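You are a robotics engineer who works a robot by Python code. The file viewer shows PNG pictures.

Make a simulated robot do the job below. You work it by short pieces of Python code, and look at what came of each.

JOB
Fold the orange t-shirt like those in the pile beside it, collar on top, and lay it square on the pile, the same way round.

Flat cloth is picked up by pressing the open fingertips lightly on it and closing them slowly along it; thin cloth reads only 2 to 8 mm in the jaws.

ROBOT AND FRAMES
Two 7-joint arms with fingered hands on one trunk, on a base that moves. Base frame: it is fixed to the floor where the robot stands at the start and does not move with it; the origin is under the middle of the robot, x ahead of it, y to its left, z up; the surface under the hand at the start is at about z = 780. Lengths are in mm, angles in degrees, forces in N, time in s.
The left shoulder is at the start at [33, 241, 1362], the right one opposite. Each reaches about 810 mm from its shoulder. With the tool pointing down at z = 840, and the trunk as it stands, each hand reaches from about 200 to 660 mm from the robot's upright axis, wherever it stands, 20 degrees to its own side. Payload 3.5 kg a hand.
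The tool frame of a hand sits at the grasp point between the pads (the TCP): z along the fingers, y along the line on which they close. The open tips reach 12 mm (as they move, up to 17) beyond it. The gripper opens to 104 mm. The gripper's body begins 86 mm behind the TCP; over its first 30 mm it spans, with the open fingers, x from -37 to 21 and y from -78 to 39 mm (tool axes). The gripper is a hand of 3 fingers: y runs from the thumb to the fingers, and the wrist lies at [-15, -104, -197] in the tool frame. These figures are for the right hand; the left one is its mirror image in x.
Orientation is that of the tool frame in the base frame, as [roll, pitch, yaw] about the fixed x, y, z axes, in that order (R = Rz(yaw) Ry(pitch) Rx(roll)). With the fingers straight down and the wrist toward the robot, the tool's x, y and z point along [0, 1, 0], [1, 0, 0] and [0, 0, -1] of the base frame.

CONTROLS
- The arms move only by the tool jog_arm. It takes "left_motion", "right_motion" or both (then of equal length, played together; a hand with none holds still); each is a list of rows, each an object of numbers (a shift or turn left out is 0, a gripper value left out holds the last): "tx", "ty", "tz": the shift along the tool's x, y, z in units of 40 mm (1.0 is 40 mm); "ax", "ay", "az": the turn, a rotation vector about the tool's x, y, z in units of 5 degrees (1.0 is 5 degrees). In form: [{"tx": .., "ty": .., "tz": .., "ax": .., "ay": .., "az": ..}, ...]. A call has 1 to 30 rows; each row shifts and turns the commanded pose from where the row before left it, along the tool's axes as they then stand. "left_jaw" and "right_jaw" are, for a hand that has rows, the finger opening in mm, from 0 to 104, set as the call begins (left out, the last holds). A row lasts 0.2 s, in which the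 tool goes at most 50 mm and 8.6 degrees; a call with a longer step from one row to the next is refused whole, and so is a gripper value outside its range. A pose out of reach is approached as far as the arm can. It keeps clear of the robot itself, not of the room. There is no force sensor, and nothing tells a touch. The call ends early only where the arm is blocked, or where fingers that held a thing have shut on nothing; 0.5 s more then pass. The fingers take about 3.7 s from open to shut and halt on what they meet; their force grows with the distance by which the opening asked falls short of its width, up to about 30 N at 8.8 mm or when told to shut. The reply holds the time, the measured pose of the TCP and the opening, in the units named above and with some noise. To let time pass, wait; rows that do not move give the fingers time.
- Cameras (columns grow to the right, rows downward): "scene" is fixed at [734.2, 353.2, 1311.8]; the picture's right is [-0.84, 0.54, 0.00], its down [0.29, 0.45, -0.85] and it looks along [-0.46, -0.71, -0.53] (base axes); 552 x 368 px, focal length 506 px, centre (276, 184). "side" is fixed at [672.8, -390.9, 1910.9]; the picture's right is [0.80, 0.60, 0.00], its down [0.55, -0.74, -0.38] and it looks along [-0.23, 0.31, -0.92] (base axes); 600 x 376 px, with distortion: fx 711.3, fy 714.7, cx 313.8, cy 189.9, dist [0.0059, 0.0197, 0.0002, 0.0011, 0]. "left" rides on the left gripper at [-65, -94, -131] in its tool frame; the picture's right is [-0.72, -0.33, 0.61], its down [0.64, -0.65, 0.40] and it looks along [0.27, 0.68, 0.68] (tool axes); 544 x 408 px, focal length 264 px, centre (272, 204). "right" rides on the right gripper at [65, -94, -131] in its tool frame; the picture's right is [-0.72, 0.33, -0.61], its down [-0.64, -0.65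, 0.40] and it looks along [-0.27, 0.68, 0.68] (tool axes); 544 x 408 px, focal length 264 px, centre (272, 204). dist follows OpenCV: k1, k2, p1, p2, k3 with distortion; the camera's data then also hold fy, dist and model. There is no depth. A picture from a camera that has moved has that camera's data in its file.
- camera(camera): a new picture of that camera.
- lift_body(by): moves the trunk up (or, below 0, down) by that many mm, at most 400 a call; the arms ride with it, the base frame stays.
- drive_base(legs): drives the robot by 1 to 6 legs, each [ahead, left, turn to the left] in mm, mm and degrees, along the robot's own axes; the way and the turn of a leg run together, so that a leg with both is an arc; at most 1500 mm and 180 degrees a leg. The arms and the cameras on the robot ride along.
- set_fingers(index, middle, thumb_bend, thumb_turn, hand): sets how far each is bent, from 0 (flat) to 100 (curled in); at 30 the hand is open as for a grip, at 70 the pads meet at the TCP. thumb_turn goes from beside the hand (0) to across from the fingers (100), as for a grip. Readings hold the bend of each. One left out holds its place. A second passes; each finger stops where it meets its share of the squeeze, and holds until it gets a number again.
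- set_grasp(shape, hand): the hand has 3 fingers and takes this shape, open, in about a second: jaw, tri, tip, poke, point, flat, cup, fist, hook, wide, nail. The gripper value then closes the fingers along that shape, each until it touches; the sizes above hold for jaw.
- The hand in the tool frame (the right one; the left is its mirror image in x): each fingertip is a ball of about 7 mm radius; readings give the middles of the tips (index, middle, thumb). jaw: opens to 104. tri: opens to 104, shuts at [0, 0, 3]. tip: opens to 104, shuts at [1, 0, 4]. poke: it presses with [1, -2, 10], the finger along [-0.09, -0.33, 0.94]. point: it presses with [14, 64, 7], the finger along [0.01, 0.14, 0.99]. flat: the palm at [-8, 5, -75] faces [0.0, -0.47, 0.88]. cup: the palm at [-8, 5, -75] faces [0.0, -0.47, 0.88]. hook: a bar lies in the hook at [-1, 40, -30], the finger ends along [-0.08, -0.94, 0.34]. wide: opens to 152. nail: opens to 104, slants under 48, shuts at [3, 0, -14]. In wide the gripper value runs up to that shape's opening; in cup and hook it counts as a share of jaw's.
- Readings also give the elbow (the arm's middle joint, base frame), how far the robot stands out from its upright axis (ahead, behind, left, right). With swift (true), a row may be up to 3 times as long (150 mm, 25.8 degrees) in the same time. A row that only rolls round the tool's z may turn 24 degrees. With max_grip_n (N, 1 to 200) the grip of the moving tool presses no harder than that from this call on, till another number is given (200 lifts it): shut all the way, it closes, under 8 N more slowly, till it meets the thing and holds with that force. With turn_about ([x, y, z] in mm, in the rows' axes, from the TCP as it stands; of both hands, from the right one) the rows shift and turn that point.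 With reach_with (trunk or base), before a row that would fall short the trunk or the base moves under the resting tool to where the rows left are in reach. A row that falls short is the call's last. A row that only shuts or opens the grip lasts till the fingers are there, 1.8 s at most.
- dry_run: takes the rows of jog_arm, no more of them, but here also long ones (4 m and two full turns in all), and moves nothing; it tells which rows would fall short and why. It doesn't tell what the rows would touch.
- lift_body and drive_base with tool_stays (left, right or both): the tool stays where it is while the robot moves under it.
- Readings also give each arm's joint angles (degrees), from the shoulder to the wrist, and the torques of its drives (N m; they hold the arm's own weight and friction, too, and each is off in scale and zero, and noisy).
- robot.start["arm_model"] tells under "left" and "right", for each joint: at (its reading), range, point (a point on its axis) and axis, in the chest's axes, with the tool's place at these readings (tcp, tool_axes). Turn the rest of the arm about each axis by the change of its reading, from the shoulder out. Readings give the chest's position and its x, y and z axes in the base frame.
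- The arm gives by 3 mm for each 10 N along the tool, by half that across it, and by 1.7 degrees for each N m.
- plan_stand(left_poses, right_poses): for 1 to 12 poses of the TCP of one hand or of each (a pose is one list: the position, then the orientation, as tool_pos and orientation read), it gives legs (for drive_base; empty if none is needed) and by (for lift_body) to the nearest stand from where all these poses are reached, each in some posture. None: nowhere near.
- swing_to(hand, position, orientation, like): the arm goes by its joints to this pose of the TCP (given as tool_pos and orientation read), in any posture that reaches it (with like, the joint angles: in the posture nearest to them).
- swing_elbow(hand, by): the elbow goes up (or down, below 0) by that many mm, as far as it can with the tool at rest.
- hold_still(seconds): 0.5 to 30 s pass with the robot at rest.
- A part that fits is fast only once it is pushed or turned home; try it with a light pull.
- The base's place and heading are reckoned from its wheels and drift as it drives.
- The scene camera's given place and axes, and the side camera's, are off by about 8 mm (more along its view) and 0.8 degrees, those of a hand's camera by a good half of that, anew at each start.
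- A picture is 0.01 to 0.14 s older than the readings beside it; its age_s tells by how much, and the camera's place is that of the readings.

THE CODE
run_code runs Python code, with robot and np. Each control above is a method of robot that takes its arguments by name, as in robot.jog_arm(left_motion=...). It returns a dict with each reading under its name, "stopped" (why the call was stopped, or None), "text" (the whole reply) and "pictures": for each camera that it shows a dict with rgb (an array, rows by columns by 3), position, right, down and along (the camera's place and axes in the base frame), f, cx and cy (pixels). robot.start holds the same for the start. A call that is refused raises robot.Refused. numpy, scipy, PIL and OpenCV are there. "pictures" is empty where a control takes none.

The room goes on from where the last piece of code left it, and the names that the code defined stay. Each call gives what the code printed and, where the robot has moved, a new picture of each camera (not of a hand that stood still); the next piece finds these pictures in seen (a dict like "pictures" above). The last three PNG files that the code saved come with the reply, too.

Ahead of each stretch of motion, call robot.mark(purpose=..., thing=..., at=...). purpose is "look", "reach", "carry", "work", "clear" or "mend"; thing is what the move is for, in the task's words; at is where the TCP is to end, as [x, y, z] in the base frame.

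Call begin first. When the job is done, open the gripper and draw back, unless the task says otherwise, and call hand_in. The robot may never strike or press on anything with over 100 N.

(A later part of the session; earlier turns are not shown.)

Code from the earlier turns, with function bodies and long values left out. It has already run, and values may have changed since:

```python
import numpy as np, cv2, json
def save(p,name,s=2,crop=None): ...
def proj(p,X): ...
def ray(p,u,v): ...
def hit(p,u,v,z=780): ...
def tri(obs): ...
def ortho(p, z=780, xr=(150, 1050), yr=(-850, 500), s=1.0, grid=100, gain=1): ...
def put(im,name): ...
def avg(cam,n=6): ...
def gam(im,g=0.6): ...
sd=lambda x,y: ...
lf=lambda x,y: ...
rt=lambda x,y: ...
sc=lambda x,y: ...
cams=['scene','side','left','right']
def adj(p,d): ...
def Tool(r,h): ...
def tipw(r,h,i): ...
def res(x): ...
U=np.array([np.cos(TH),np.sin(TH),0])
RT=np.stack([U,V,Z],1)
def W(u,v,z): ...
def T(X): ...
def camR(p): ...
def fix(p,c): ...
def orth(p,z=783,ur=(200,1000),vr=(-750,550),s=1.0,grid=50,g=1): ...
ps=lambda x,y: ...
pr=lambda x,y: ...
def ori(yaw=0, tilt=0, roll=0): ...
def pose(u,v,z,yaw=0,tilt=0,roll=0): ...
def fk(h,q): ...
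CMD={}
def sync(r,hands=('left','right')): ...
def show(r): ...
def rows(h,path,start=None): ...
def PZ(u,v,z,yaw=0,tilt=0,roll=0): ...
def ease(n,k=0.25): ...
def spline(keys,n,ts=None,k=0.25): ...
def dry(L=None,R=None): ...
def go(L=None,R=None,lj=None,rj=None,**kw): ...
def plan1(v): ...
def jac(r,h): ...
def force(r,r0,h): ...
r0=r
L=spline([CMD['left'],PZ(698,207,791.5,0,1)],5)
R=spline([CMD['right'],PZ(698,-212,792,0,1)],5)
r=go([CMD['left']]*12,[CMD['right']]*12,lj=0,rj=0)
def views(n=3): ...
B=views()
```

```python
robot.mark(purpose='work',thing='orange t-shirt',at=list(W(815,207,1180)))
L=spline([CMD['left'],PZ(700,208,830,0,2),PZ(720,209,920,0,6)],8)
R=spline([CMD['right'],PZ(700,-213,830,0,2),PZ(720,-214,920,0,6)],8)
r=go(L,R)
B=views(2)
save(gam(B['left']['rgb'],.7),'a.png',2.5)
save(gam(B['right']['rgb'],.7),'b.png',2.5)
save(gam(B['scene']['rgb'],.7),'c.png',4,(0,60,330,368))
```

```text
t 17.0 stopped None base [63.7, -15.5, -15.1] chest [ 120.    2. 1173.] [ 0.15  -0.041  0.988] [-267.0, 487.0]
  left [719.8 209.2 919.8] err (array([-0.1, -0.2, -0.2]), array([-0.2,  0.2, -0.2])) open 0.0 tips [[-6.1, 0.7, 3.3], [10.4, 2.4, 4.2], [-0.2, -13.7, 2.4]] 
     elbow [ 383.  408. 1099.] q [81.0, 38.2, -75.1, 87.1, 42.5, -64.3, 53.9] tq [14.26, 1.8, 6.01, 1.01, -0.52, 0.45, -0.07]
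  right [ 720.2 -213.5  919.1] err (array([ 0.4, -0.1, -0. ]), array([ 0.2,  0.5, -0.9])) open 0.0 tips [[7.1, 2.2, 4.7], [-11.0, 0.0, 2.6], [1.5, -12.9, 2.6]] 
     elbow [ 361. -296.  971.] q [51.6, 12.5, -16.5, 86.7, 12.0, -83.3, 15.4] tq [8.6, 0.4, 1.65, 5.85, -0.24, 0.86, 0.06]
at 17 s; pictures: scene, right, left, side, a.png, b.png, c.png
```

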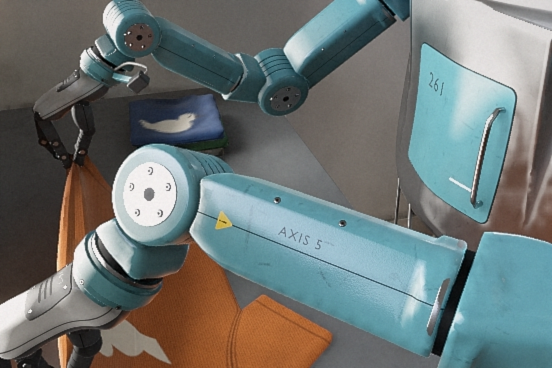

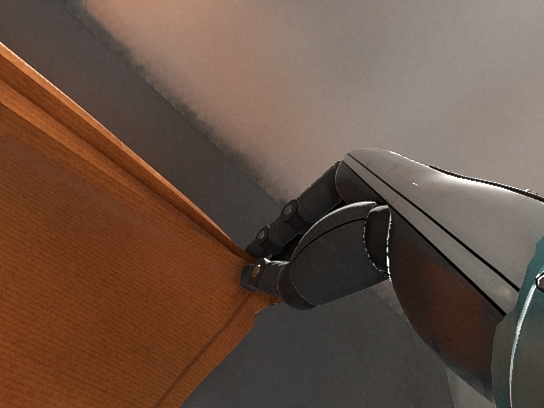

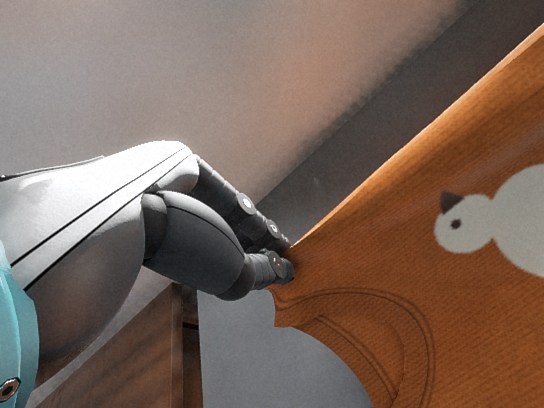

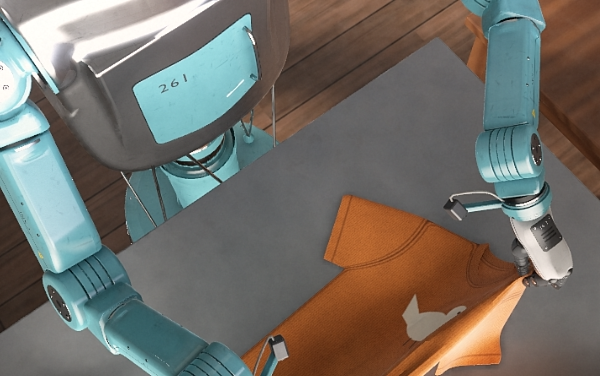

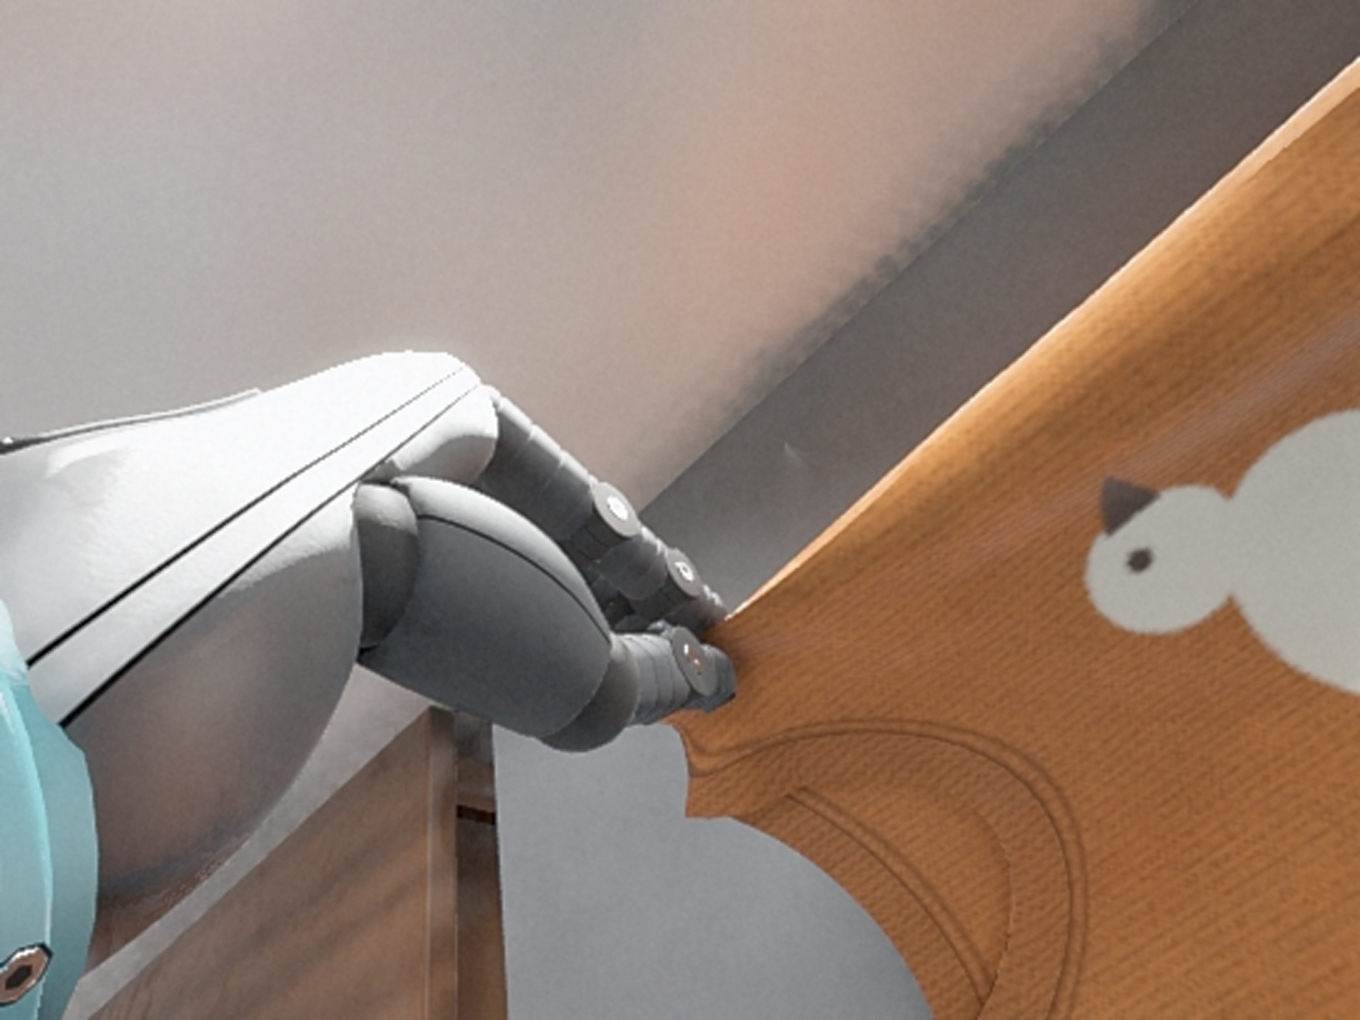

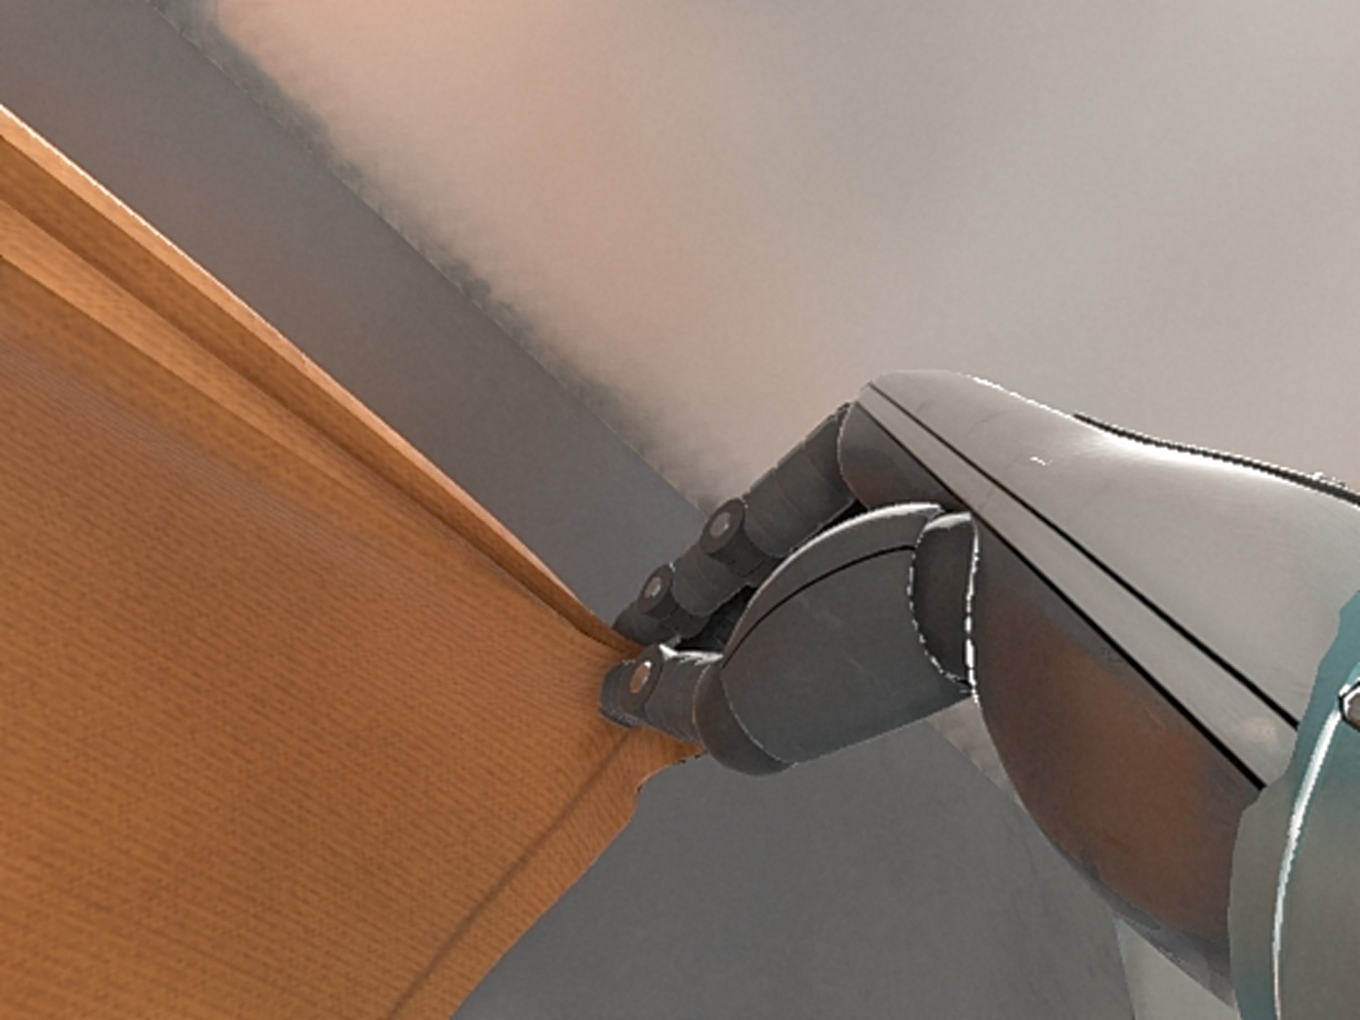

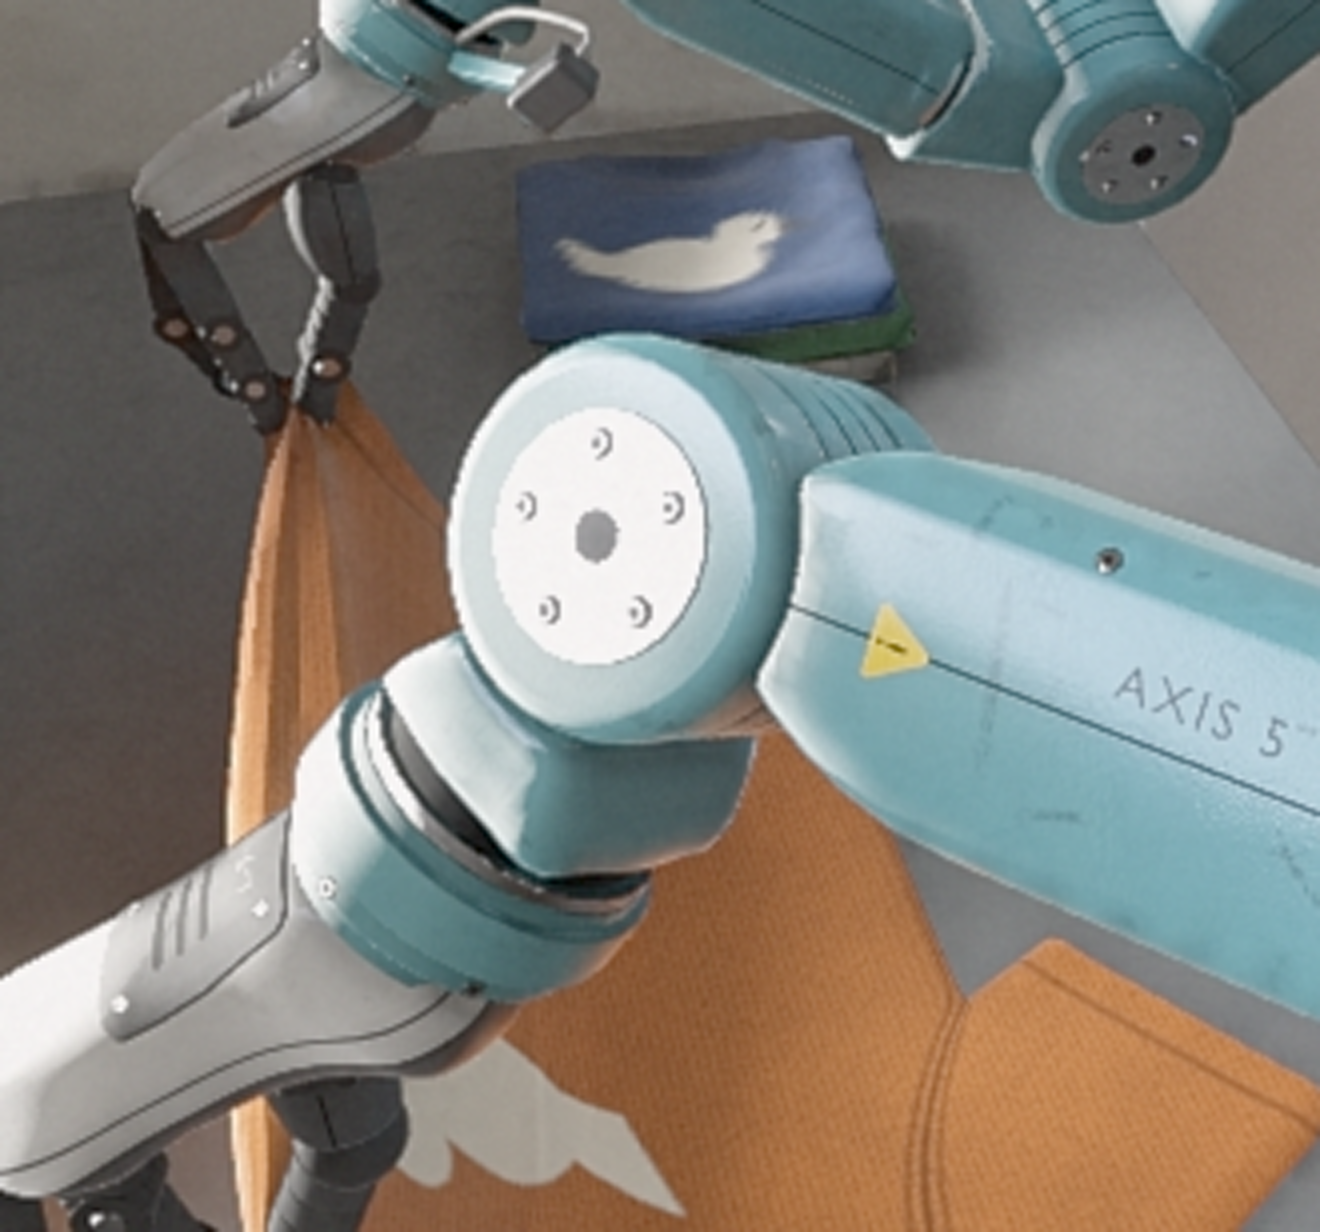

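```python
L=spline([CMD['left'],PZ(785,209,1050,0,14),PZ(815,209,1172,0,20)],12)
R=spline([CMD['right'],PZ(785,-214,1050,0,14),PZ(815,-214,1172,0,20)],12)
r=go(L,R)
B=views(2)
save(gam(B['left']['rgb'],.7),'a.png',2)
save(gam(B['right']['rgb'],.7),'b.png',2)
save(gam(B['side']['rgb'],.7),'c.png',3,(200,100,600,376))
```

```text
t 20.3 stopped None base [63.7, -15.5, -15.1] chest [ 120.    2. 1173.] [ 0.15  -0.041  0.988] [-267.0, 487.0]
  left [ 814.8  209.  1171.6] err (array([-0. ,  0.1, -0.2]), array([-0.2,  0. , -0.4])) open 0.0 tips [[-6.1, 0.7, 3.3], [10.4, 2.4, 4.2], [-0.2, -13.7, 2.4]] 
     elbow [ 421.  346. 1213.] q [105.6, 24.8, -68.8, 59.7, 51.3, -65.6, 34.9] tq [15.64, 0.64, 4.69, 1.19, -0.66, 0.68, 0.05]
  right [ 816.3 -213.8 1170.9] err (array([0.1, 0.1, 0.1]), array([ 1.3,  0.2, -1.1])) open 0.0 tips [[7.1, 2.2, 4.7], [-10.8, -0.5, 3.8], [1.0, -11.7, 2.7]] 
     elbow [ 439. -283. 1146.] q [89.3, 10.6, -22.4, 59.3, 18.2, -78.5, 13.7] tq [10.31, 0.35, 1.54, 5.26, -0.23, 0.96, 0.03]
at 21 s; pictures: scene, right, left, side, a.png, b.png, c.png
```

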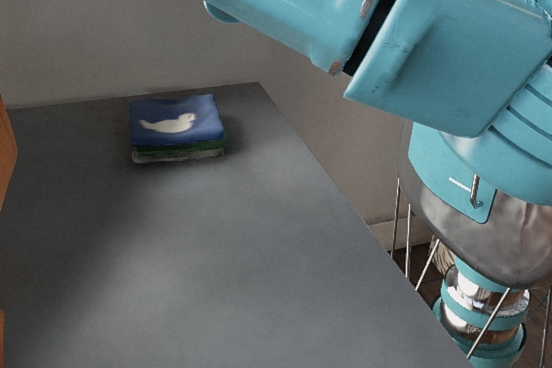

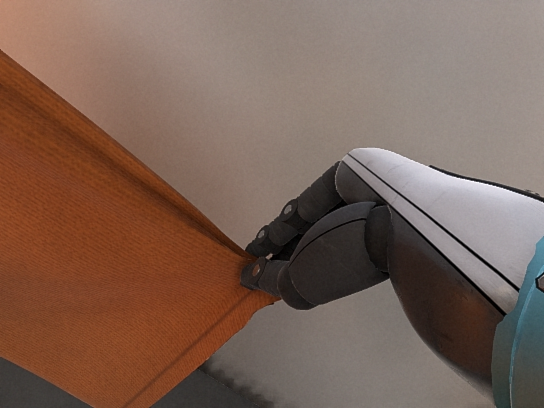

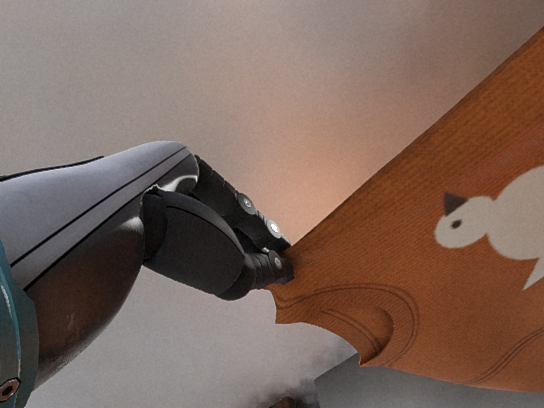

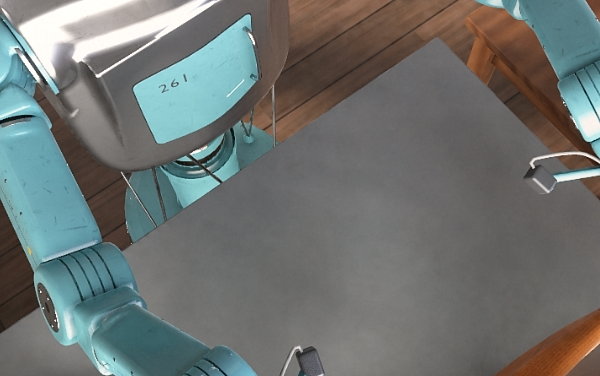

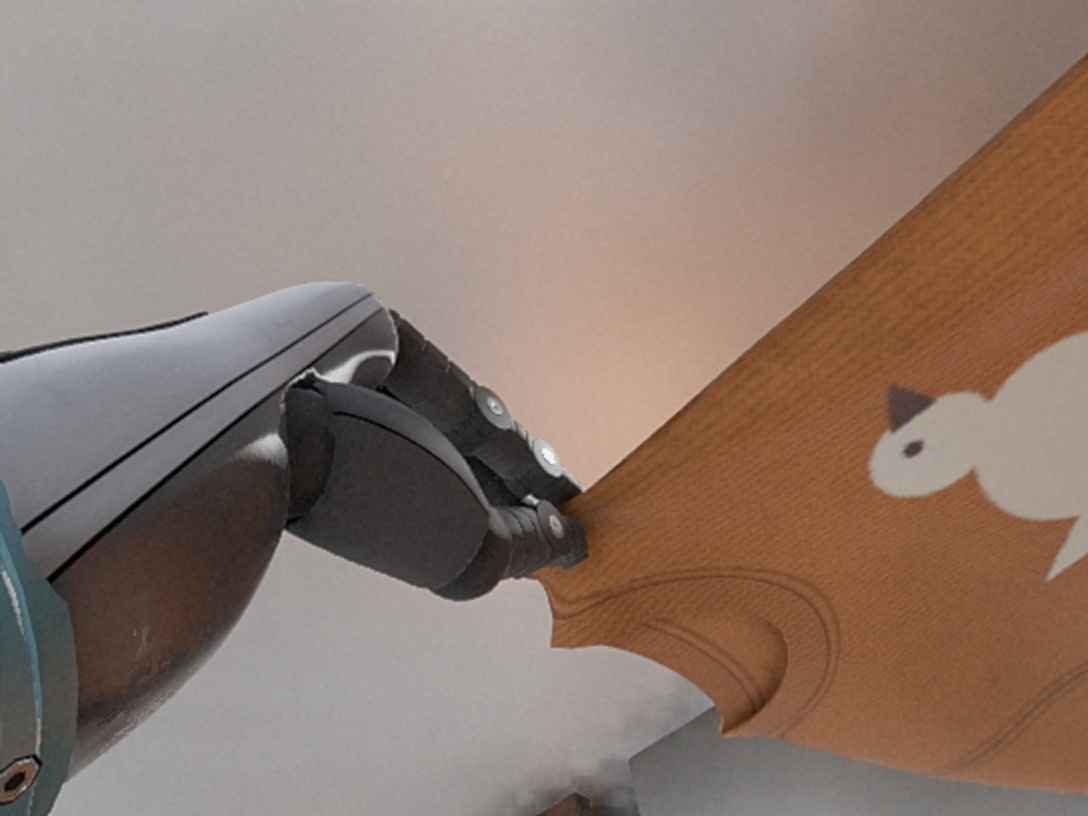

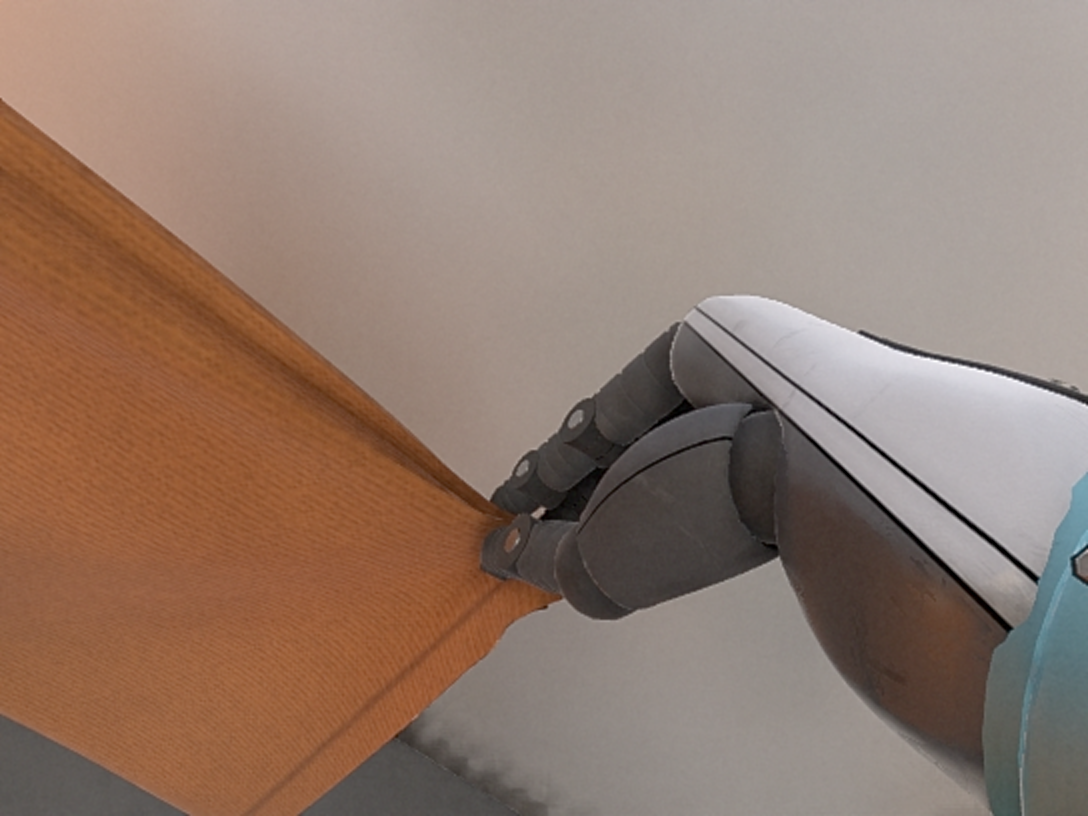

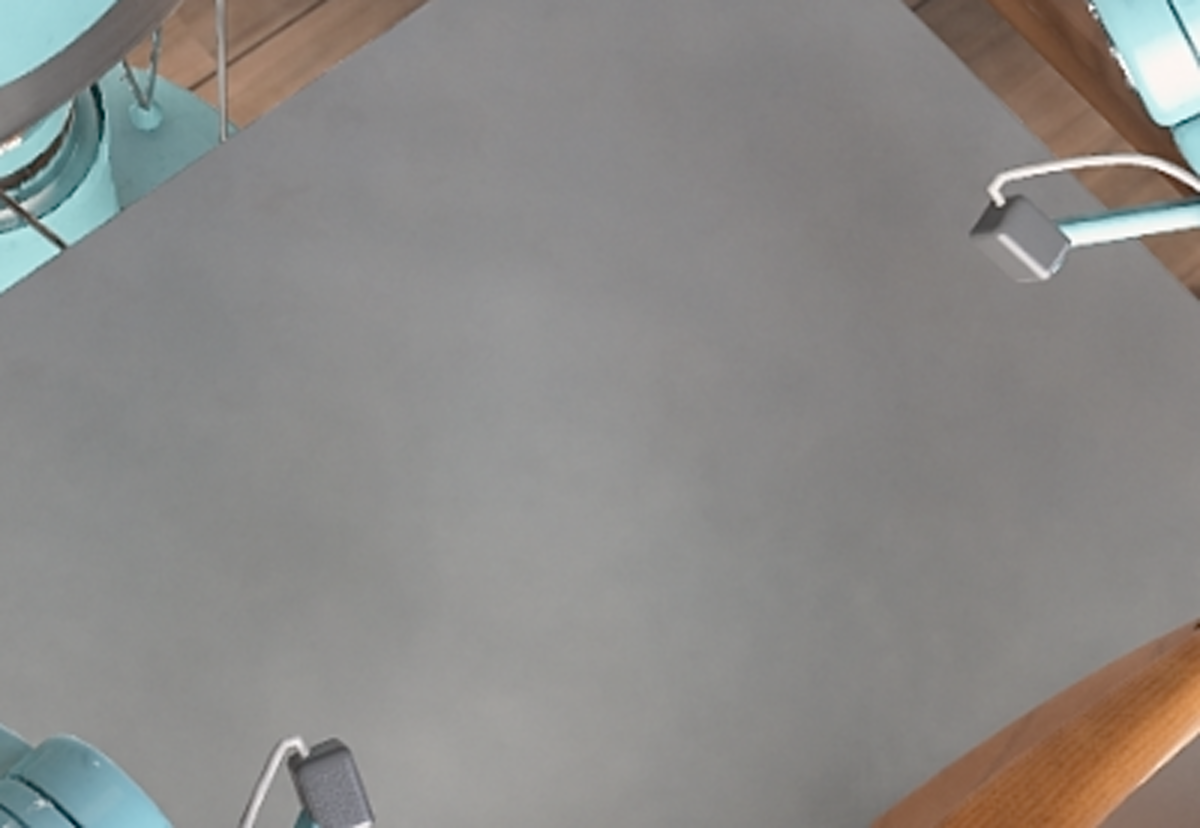

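```python
def hitu(p,uv,u):
    o,d=ray(p,*uv);t=(u-o@U)/(d@U);return T(o+t*d).round(0)
print([hitu(B['right'],q,815) for q in[(0,357),(95,408)]],[hitu(B['left'],q,815) for q in[(360,367),(523,290),(482,384)]])
def lay1(v): return [PZ(735,v,1120,0,21),PZ(600,v,985,0,24),PZ(485,v,860,0,27),PZ(435,v,814,0,28),PZ(400,v,802,0,28)]
L=spline([CMD['left']]+lay1(209),24,k=.2);R=spline([CMD['right']]+lay1(-214),24,k=.2)
d=robot.dry_run(left_motion=rows('left',L),right_motion=rows('right',R))['text'];print(d)
if d.startswith('every row'):
    robot.mark(purpose='work',thing='orange t-shirt',at=list(W(400,209,802)))
    r=go(L,R)
    B=views(2)
    put(np.hstack([orth(B['side'],vr=(-320,330),ur=(300,900),s=1.3),orth(B['scene'],vr=(-320,330),ur=(300,900),s=1.3)]),'a.png')
    put(np.hstack([orth(B['left'],vr=(-320,330),ur=(300,900),s=1.3),orth(B['right'],vr=(-320,330),ur=(300,900),s=1.3)]),'b.png')
```

```text
[array([ 815., -119.,  889.]), array([ 815., -227.,  880.])] [array([ 815.,  253., 1010.]), array([815., 100., 983.]), array([815., 186., 862.])]
every row is in reach
left fingertips at the last pose, as now bent (base frame): [[442.0, 90.0, 798.0], [448.0, 107.0, 799.0], [431.0, 100.0, 792.0]]
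right fingertips at the last pose, as now bent (base frame): [[336.0, -305.0, 799.0], [329.0, -322.0, 798.0], [322.0, -307.0, 793.0]]
t 26.3 stopped None base [63.7, -15.5, -15.1] chest [ 120.    2. 1173.] [ 0.15  -0.04   0.988] [-267.0, 487.0]
  left [400.4 209.2 800.9] err (array([ 0.2,  0. , -0.1]), array([ 0.4,  0.2, -1.1])) open 0.0 tips [[-7.1, 0.8, 4.1], [10.4, 2.4, 4.2], [-0.2, -13.7, 2.4]] 
     elbow [ 219.  490. 1014.] q [38.0, 60.0, -102.9, 139.5, -46.7, -87.0, 102.5] tq [4.18, 4.2, 2.04, 4.22, -0.73, -0.12, 0.01]
  right [ 400.2 -212.8  801.6] err (array([0.1, 0.2, 0.2]), array([ 0.2,  1.2, -0.4])) open 0.0 tips [[7.3, 2.8, 3.6], [-10.8, -0.5, 3.8], [1.0, -11.7, 2.7]] 
     elbow [ -23. -372.  953.] q [-33.8, 27.9, -17.2, 139.7, -40.5, -39.9, 55.2] tq [-1.73, 1.45, 0.77, 6.27, -0.35, 0.51, 0.06]
at 26 s; pictures: scene, right, left, side, a.png, b.png
```

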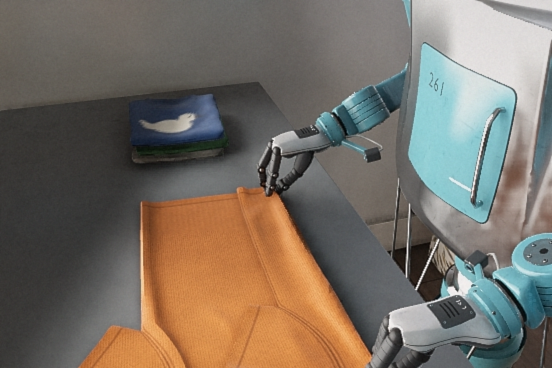

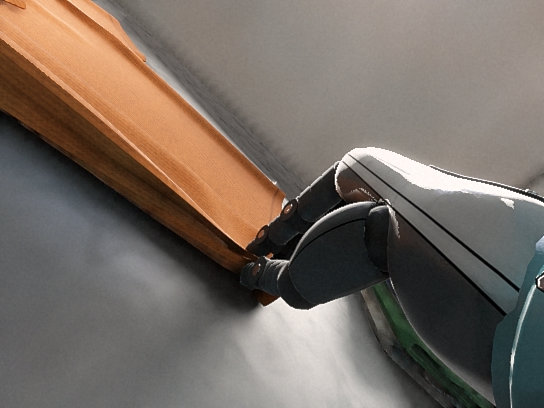

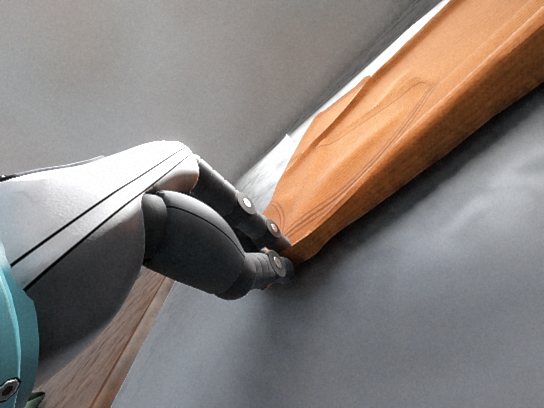

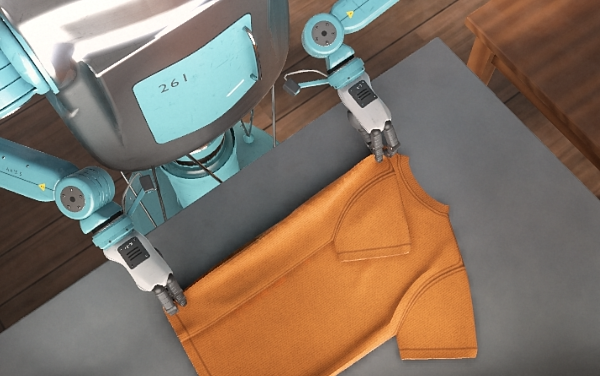

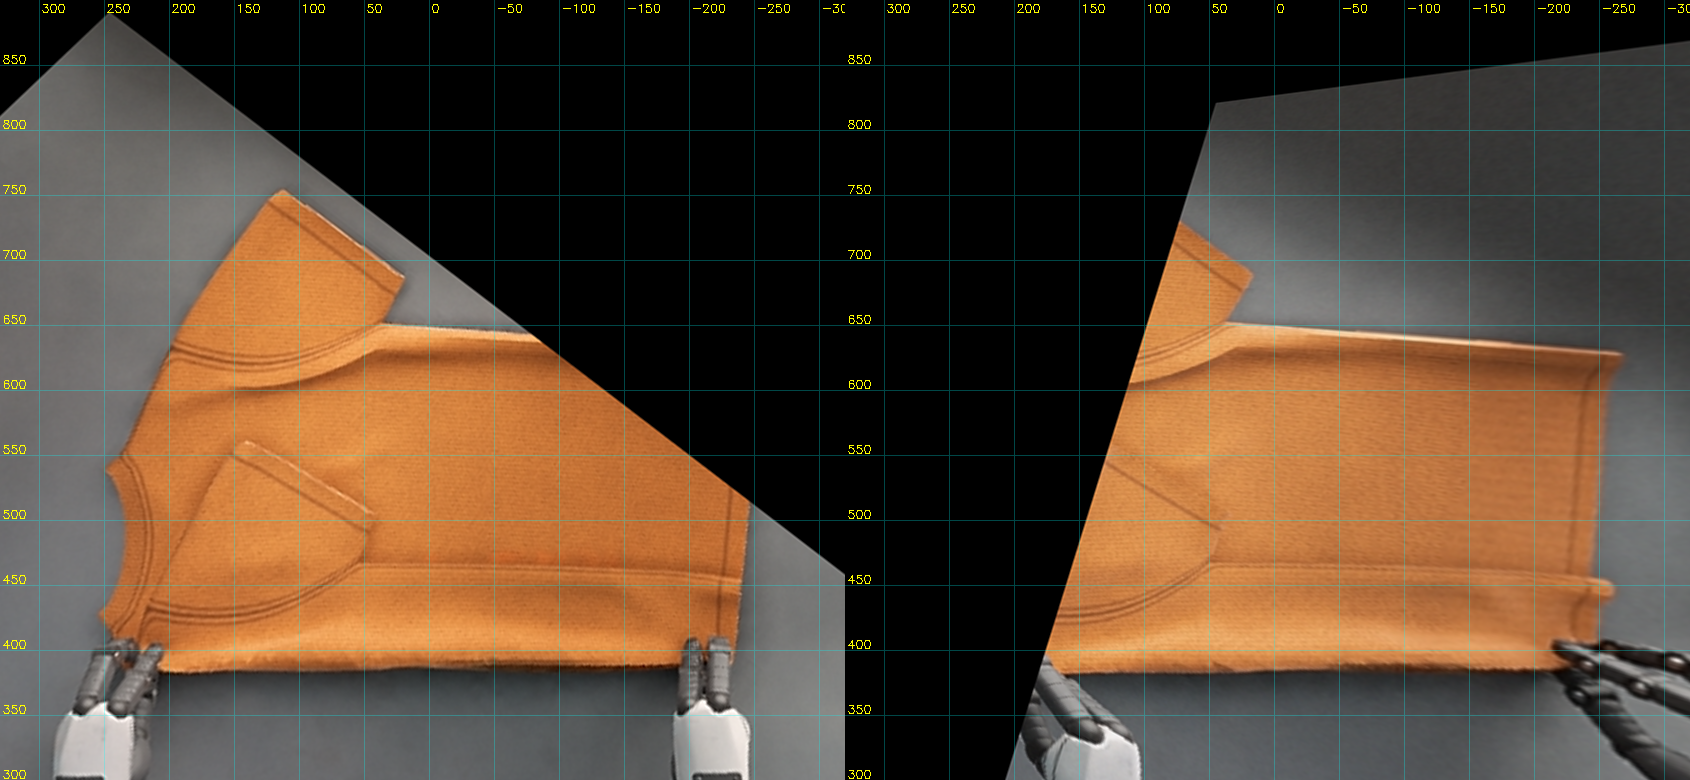

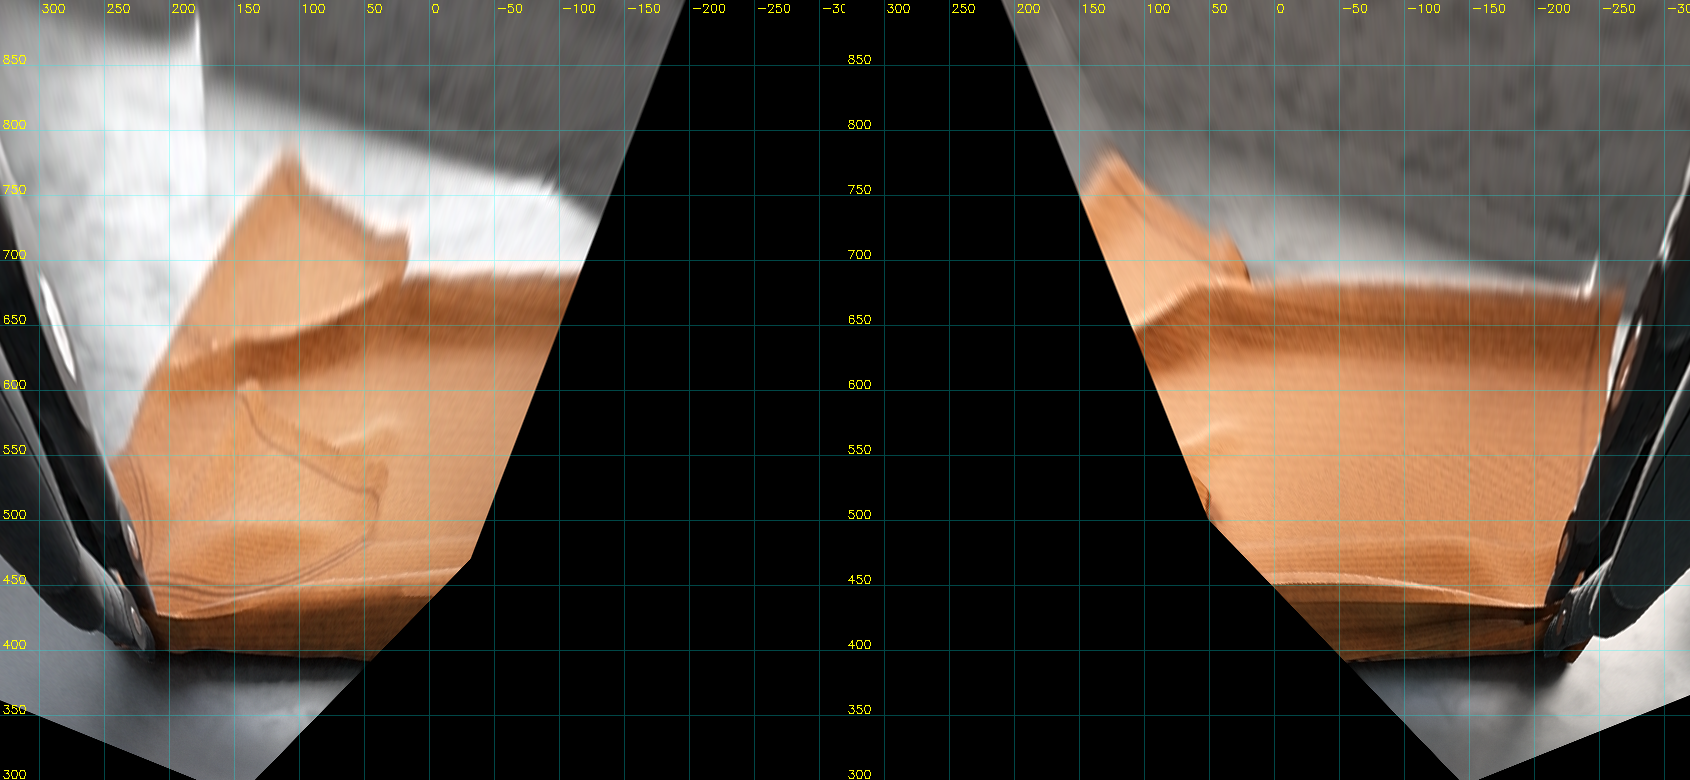

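```python
robot.mark(purpose='clear',thing='orange t-shirt',at=list(W(400,209,850)))
def rel(v): return [PZ(400,v,802,0,28),PZ(400,v,803,0,27),PZ(399,v,804,0,25),PZ(398,v,806,0,23),PZ(397,v,808,0,21),PZ(396,v,812,0,19),PZ(395,v,820,0,17),PZ(396,v,835,0,15),PZ(404,v,852,0,13)]
L=rel(209);R=rel(-214)
L+=[PZ(425,206,868,0,11),PZ(460,198,878,0,9),PZ(500,187,882,0,7),PZ(535,176,882,0,6),PZ(555,170,880,0,5)]
R+=[PZ(420,-215,865,0,11),PZ(445,-216,872,0,9),PZ(472,-218,875,0,7),PZ(495,-220,874,0,6),PZ(508,-221,872,0,5)]
r=go(L,R,lj=42,rj=42)
B=views(3)
put(np.hstack([orth(B['side'],vr=(-320,330),ur=(300,850),s=1.3),orth(B['scene'],vr=(-320,330),ur=(300,850),s=1.3)]),'a.png')
put(np.hstack([orth(B['left'],vr=(-320,330),ur=(300,850),s=1.3),orth(B['right'],vr=(-320,330),ur=(300,850),s=1.3)]),'b.png')
save(gam(B['right']['rgb'],.8),'c.png',3)
```

```text
t 28.9 stopped None base [63.7, -15.5, -15.1] chest [ 120.    2. 1173.] [ 0.15  -0.041  0.988] [-267.0, 487.0]
  left [397.7 209.4 805.9] err (array([-16. ,   0.2,  -0.2]), array([-157.3,   39.4,  -74.1])) open 43.0 tips [[-5.9, 27.5, 4.1], [10.8, 28.1, 3.6], [0.1, -29.3, 2.8]] 
     elbow [ 224.  494. 1024.] q [40.7, 61.4, -100.1, 143.8, -35.0, -86.4, 98.5] tq [4.21, 3.62, 2.55, 4.04, -0.9, 0.03, 0.09]
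  right [ 398.8 -212.7  805.5] err (array([-15.8,   0.2,   0. ]), array([-109.2,    8.3,  -66.5])) open 45.2 tips [[6.6, 27.9, 4.4], [-11.5, 28.5, 4.7], [-0.1, -32.2, 2.4]] 
     elbow [   4. -391.  947.] q [-28.5, 32.1, -19.1, 143.8, -28.0, -52.5, 48.6] tq [-1.43, 1.45, 0.84, 6.56, -0.43, 0.78, 0.11]
at 29 s; pictures: scene, right, left, side, a.png, b.png, c.png
```

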